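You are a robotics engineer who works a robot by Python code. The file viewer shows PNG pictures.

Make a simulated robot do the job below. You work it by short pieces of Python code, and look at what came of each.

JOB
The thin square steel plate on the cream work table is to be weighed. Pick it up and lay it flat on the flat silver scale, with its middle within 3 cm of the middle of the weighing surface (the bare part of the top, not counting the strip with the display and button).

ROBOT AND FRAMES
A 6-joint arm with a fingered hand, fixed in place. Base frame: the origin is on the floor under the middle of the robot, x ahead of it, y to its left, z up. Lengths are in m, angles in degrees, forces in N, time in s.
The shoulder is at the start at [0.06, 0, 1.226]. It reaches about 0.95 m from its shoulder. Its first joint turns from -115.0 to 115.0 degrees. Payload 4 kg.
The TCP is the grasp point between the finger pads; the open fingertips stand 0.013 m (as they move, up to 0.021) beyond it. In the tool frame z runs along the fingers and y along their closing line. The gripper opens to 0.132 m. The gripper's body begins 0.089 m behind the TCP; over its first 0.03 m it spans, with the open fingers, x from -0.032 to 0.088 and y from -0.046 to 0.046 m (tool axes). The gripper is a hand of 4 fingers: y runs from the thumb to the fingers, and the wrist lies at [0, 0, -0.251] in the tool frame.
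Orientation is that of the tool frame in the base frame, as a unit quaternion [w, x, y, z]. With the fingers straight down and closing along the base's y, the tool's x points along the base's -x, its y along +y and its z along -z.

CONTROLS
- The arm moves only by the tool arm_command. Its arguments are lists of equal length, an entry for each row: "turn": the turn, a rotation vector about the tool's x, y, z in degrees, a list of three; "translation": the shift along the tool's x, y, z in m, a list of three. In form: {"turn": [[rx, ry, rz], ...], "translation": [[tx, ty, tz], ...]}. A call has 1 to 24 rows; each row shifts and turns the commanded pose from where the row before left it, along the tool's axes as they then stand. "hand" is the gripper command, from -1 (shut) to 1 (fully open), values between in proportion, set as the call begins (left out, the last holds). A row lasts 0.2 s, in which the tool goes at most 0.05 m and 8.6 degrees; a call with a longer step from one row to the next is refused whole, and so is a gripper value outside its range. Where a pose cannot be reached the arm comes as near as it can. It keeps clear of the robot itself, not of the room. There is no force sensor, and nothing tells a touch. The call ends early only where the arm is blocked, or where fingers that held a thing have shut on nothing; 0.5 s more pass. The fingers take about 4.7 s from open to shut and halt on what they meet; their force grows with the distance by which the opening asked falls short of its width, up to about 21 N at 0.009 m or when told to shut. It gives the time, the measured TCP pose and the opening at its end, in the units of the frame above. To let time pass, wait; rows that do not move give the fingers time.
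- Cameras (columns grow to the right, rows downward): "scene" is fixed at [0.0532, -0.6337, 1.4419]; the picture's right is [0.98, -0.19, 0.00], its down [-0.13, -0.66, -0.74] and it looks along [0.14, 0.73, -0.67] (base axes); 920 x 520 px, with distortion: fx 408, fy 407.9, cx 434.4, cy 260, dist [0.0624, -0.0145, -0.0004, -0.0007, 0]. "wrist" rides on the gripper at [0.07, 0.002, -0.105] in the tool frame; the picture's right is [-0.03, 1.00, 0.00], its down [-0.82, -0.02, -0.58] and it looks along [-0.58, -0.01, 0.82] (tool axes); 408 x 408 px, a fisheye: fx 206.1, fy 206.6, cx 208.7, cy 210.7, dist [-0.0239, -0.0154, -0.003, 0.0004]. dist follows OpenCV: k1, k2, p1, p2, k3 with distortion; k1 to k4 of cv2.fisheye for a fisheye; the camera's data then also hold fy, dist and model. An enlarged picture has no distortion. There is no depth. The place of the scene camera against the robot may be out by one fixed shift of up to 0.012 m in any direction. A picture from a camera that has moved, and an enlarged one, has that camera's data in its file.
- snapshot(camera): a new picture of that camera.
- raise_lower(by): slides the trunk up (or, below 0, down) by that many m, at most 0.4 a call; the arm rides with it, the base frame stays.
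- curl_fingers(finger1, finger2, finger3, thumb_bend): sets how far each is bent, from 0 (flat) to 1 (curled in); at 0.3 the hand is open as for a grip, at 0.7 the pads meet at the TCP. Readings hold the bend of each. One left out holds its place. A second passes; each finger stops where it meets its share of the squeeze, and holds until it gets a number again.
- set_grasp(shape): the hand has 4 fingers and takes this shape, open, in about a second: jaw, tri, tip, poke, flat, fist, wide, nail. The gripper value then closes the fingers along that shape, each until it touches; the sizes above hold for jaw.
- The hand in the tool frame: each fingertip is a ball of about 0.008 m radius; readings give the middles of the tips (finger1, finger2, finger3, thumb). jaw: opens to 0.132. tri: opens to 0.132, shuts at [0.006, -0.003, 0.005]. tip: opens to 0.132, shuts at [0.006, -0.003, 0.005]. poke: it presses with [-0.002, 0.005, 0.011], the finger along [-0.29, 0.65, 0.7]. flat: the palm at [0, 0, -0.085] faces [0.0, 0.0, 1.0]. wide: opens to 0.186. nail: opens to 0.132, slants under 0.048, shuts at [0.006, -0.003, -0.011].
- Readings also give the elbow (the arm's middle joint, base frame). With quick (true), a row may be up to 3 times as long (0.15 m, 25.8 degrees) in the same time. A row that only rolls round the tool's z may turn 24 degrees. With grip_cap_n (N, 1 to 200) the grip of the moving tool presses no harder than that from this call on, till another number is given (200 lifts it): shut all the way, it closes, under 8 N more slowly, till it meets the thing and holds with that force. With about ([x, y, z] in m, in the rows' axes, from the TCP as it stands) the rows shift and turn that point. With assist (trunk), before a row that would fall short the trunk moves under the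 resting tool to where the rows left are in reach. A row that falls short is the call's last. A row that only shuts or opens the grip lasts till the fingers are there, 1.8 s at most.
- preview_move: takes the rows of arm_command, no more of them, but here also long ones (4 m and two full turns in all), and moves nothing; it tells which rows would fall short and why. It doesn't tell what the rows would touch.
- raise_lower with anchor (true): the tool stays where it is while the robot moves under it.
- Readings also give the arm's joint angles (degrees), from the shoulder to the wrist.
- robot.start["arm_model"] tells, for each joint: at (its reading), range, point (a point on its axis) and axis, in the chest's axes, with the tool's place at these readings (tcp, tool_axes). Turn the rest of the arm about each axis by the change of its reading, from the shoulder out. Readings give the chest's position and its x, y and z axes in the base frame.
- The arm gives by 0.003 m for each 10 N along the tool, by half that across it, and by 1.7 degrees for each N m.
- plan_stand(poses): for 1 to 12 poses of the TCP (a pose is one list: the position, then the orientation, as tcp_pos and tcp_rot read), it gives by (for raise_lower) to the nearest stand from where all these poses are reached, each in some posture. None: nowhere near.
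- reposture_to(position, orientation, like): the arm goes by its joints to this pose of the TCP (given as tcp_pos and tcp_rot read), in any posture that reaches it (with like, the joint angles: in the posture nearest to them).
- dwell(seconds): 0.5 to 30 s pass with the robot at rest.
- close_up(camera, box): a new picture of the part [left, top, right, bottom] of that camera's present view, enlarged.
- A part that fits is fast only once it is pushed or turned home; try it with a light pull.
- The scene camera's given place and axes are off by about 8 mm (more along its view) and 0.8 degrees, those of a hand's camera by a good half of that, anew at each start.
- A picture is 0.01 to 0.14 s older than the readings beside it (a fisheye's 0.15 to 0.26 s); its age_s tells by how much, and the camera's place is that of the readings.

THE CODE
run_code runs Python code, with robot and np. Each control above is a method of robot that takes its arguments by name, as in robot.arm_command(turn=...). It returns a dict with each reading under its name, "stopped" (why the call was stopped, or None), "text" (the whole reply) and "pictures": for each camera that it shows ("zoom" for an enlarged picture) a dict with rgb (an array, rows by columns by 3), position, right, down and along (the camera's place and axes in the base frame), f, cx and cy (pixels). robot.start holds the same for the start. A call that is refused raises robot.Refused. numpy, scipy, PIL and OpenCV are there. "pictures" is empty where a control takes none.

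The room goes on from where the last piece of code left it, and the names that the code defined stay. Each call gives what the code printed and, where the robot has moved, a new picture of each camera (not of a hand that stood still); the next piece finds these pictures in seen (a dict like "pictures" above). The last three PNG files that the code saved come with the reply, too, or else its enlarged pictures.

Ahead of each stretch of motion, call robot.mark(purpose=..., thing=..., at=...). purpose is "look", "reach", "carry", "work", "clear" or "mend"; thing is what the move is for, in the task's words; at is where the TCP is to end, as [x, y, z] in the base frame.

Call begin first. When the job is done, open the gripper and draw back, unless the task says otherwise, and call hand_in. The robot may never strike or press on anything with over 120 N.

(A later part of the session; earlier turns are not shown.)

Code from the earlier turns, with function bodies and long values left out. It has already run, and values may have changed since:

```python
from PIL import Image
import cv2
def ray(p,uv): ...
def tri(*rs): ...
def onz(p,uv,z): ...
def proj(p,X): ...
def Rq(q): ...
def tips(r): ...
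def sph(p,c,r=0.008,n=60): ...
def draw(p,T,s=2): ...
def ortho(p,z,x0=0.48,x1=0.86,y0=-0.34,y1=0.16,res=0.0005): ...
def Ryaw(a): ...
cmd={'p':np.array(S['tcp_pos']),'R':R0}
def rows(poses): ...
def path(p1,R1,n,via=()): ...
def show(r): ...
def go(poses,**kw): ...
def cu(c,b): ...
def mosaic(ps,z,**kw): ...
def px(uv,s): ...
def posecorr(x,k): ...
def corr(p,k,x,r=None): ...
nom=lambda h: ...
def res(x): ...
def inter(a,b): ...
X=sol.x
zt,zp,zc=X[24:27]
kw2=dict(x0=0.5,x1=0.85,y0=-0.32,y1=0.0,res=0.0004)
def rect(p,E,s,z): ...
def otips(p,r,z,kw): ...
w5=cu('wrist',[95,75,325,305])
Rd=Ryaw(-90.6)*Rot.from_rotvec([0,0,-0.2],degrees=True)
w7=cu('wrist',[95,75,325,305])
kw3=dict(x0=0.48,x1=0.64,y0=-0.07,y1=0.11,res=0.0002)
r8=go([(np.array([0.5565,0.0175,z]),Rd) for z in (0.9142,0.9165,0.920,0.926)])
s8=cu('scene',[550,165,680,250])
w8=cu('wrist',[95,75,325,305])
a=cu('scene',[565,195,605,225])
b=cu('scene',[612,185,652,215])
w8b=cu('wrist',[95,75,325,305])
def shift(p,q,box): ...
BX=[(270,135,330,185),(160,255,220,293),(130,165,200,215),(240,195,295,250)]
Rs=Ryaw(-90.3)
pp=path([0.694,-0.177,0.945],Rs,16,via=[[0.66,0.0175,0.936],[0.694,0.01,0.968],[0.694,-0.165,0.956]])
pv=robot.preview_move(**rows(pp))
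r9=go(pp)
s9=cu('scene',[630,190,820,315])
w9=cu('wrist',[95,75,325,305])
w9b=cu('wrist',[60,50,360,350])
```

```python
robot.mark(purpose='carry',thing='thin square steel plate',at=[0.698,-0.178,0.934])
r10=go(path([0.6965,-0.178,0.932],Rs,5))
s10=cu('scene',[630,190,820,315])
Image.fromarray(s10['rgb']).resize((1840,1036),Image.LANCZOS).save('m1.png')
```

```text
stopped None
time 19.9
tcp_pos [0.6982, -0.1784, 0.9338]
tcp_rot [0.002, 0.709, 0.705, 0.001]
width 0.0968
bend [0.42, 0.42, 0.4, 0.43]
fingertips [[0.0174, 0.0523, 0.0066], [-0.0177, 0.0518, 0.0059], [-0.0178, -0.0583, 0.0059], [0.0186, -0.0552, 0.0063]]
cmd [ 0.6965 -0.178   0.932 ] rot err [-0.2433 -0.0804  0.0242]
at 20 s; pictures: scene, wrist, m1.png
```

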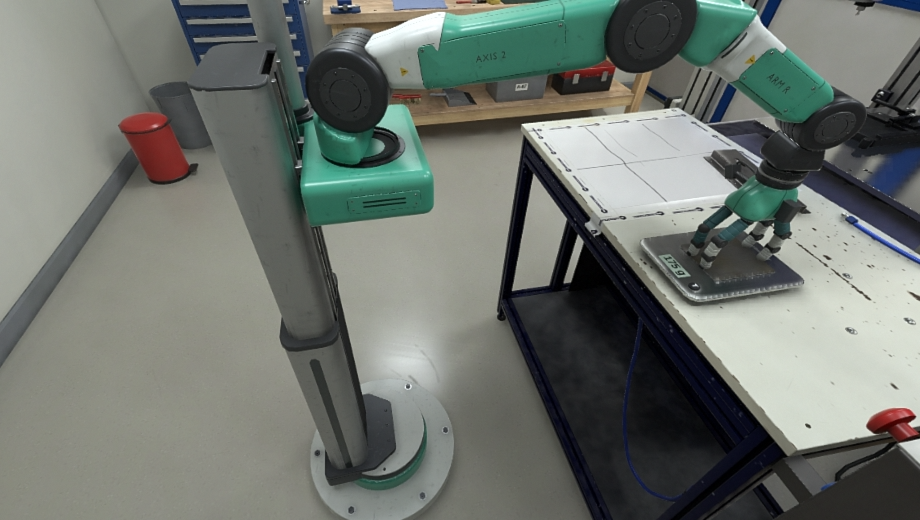

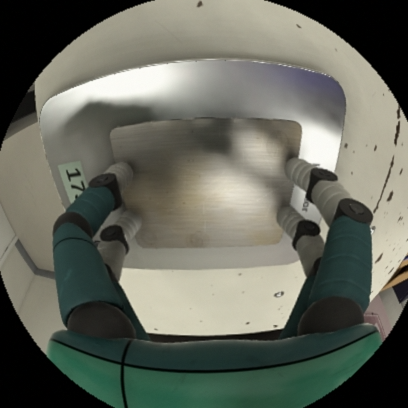

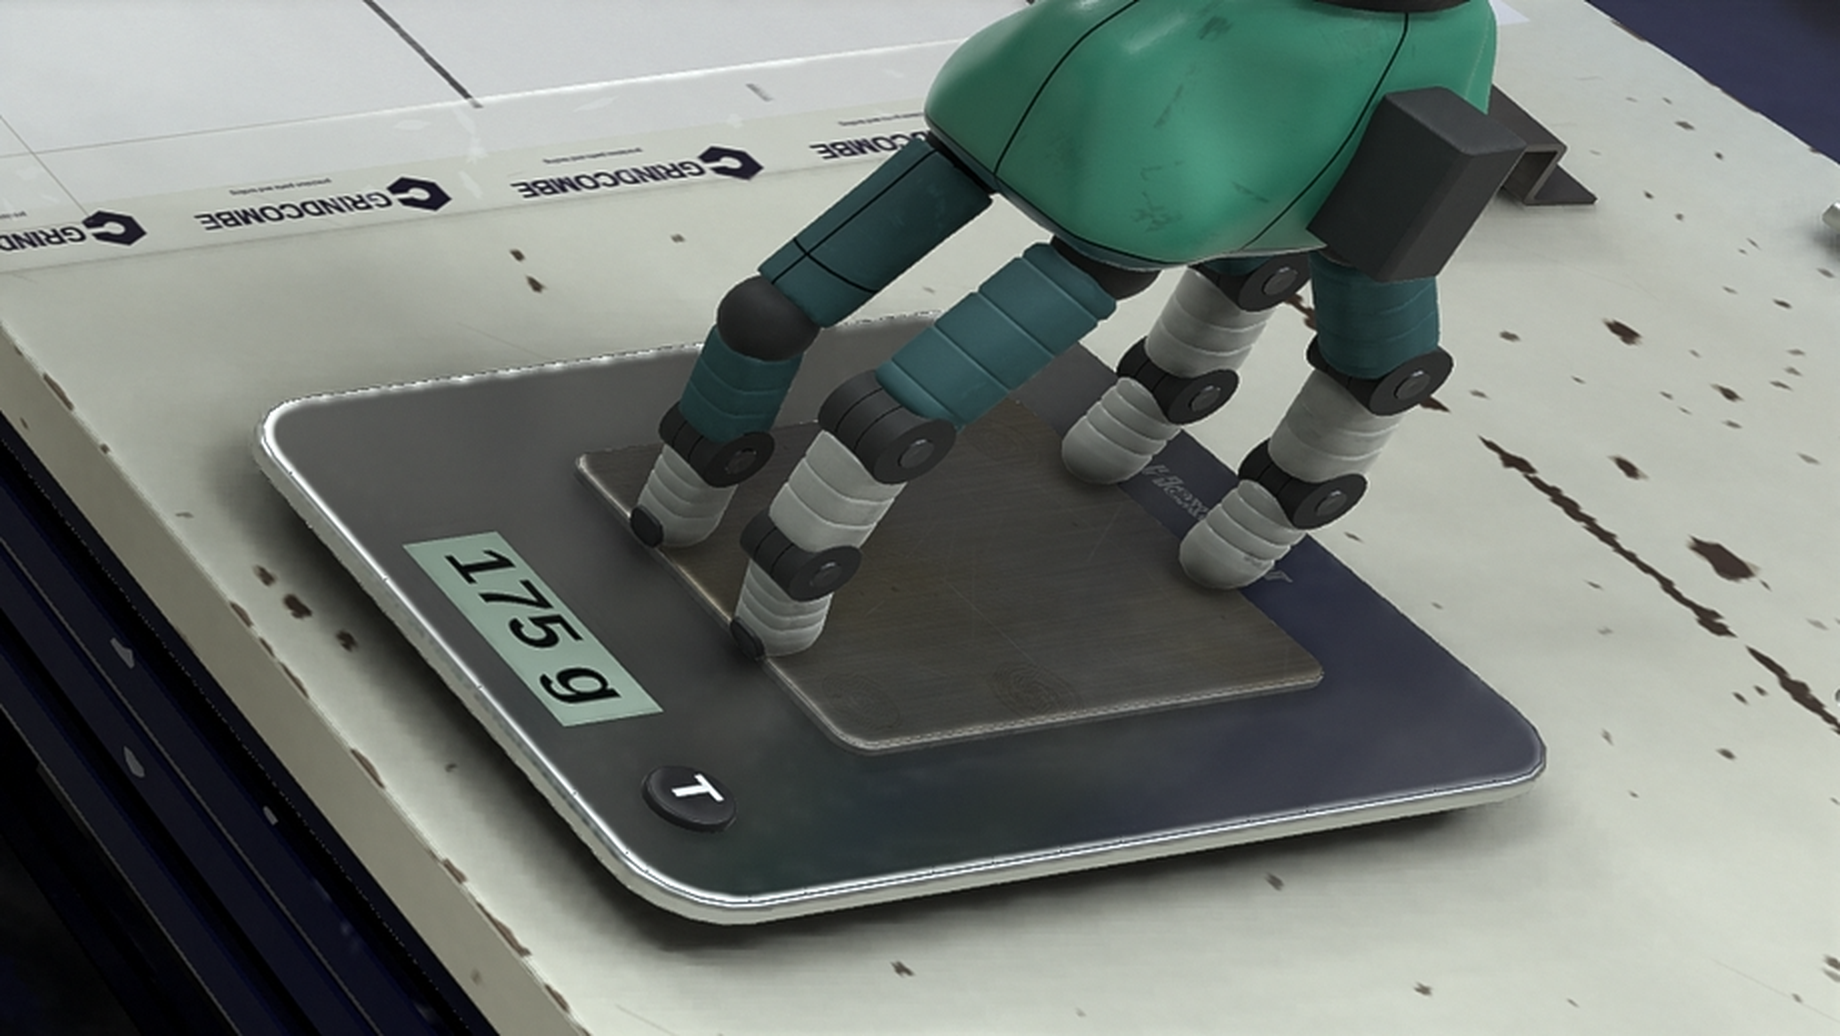

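```python
robot.mark(purpose='clear',thing='thin square steel plate',at=[0.66,-0.16,1.05])
r11=go([(cmd['p'],cmd['R'])],hand=0.85)
assert r11['width']>0.116
r12=go(path([0.66,-0.16,1.05],Rs,8,via=[[0.6965,-0.178,0.97],[0.6965,-0.178,1.01]]),hand=1)
s12=cu('scene',[630,190,820,315]);w12=cu('wrist',[110,50,310,250])
Image.fromarray(s12['rgb']).resize((1840,1036),Image.LANCZOS).save('m1.png')
Image.fromarray(np.hstack([ortho(corr(s12,'s',X),zc,**kw2),ortho(corr(w12,'w',X,r12),zc,**kw2)])).save('m2.png')
```

```text
stopped None
time 21.1
tcp_pos [0.6984, -0.1801, 0.9314]
tcp_rot [0.001, 0.709, 0.705, 0.0]
width 0.123
bend [0.33, 0.33, 0.32, 0.33]
fingertips [[0.0175, 0.0697, 0.005], [-0.0174, 0.069, 0.0047], [-0.0179, -0.0694, 0.0048], [0.018, -0.0692, 0.0054]]
cmd [ 0.6965 -0.178   0.932 ] rot err [-0.0813 -0.0808  0.0242]
stopped None
time 23.2
tcp_pos [0.6611, -0.1601, 1.0501]
tcp_rot [0.002, 0.709, 0.705, 0.001]
width 0.1312
bend [0.3, 0.3, 0.3, 0.3]
fingertips [[0.0176, 0.074, 0.0046], [-0.0184, 0.0746, 0.0051], [-0.0176, -0.0743, 0.0051], [0.018, -0.0733, 0.0046]]
cmd [ 0.66 -0.16  1.05] rot err [-0.2433 -0.0804  0.0242]
at 23 s; pictures: scene, wrist, m1.png, m2.png
```

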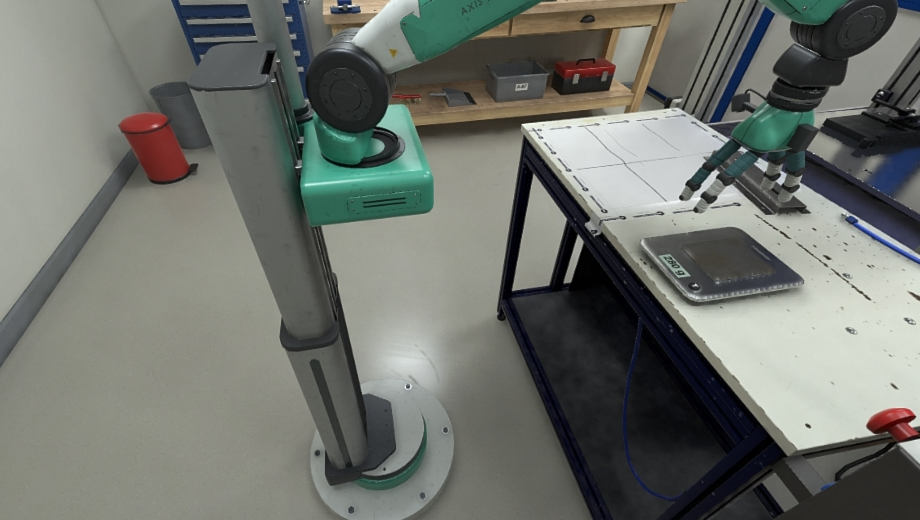

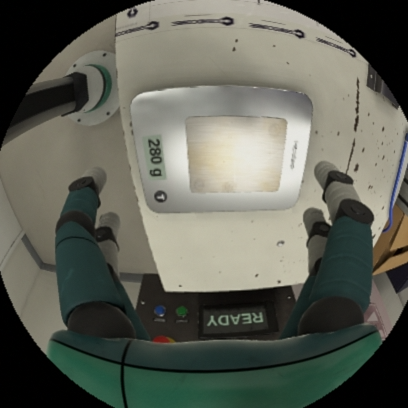

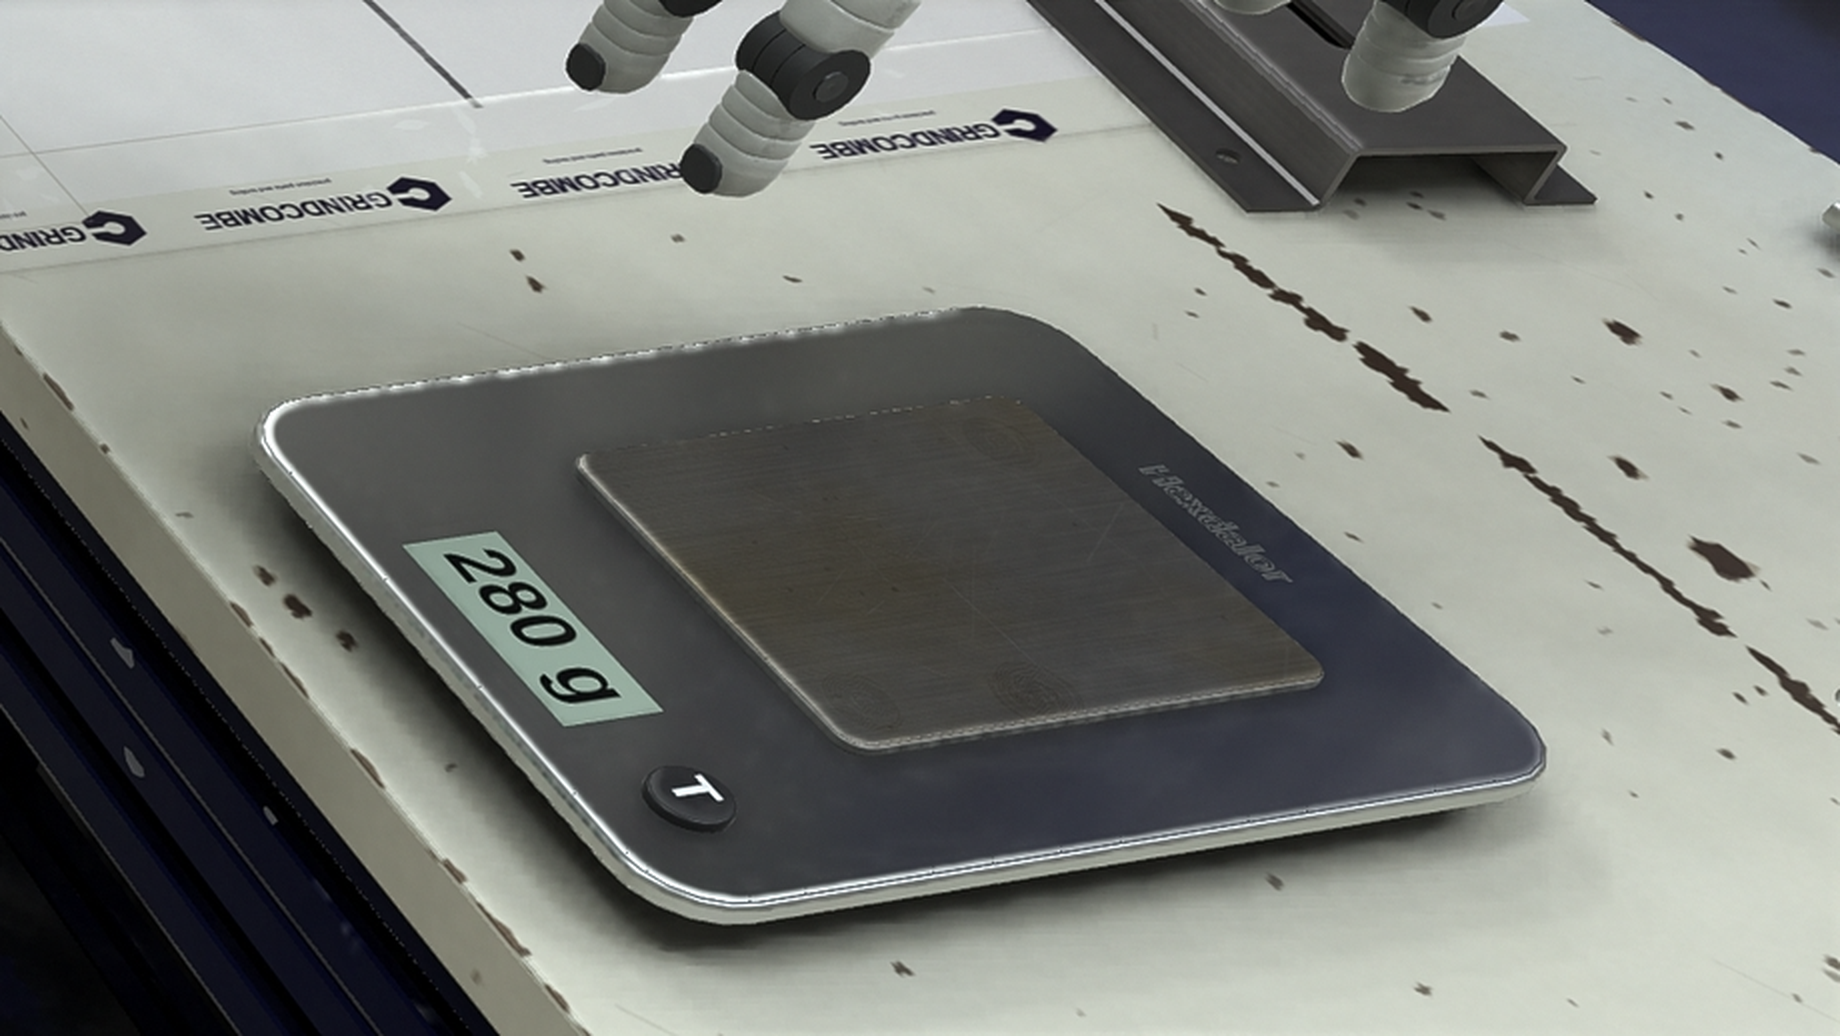

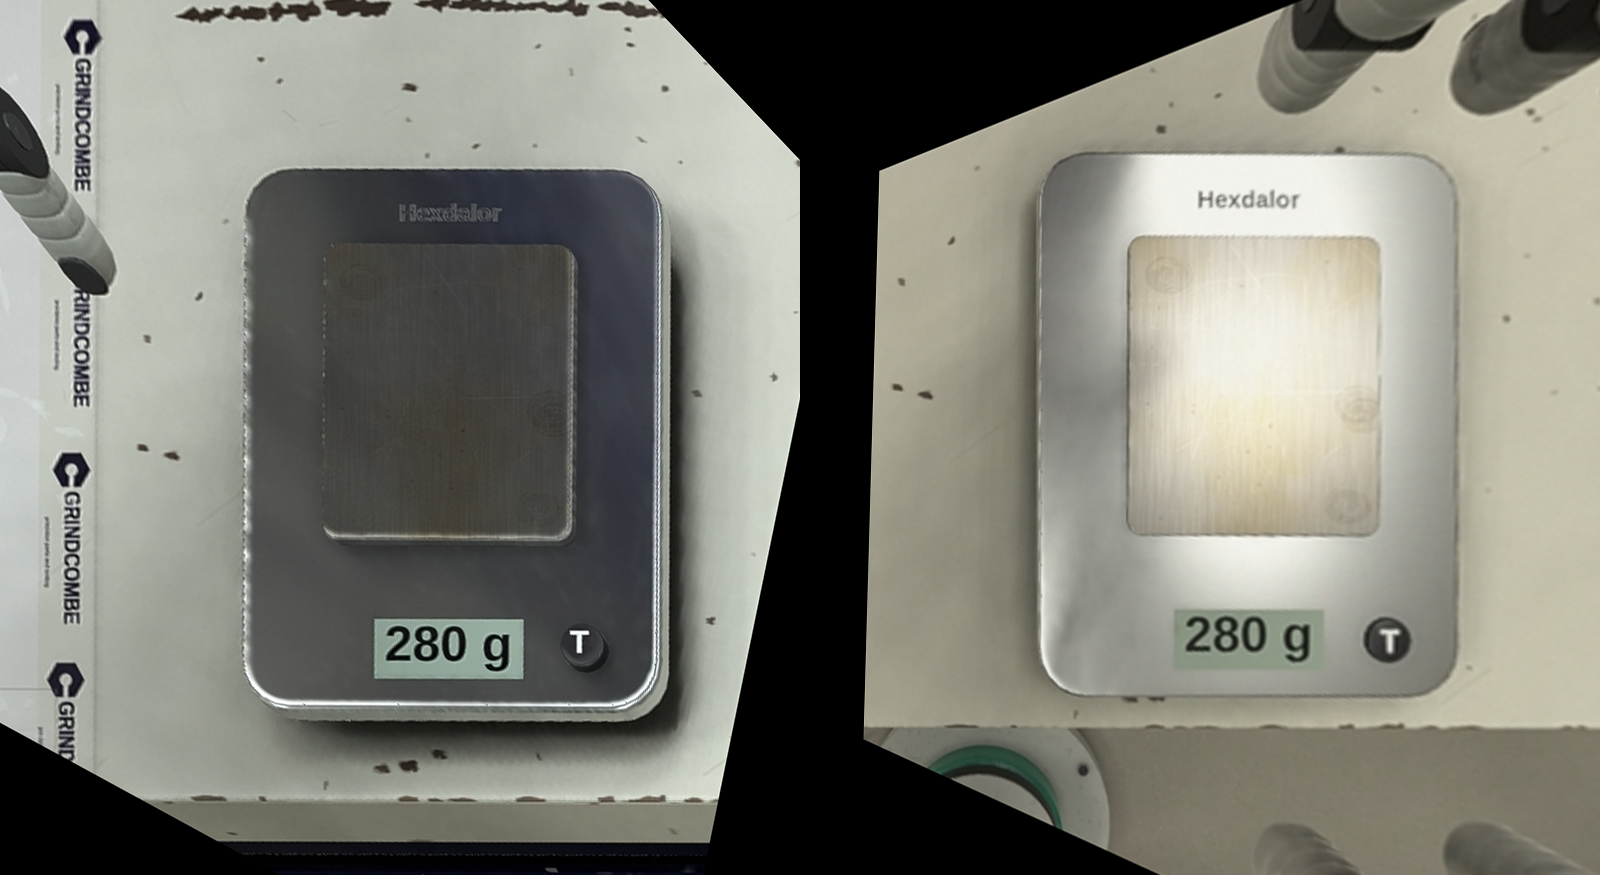

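Request:
hand_in()

```text
Handed in.
```

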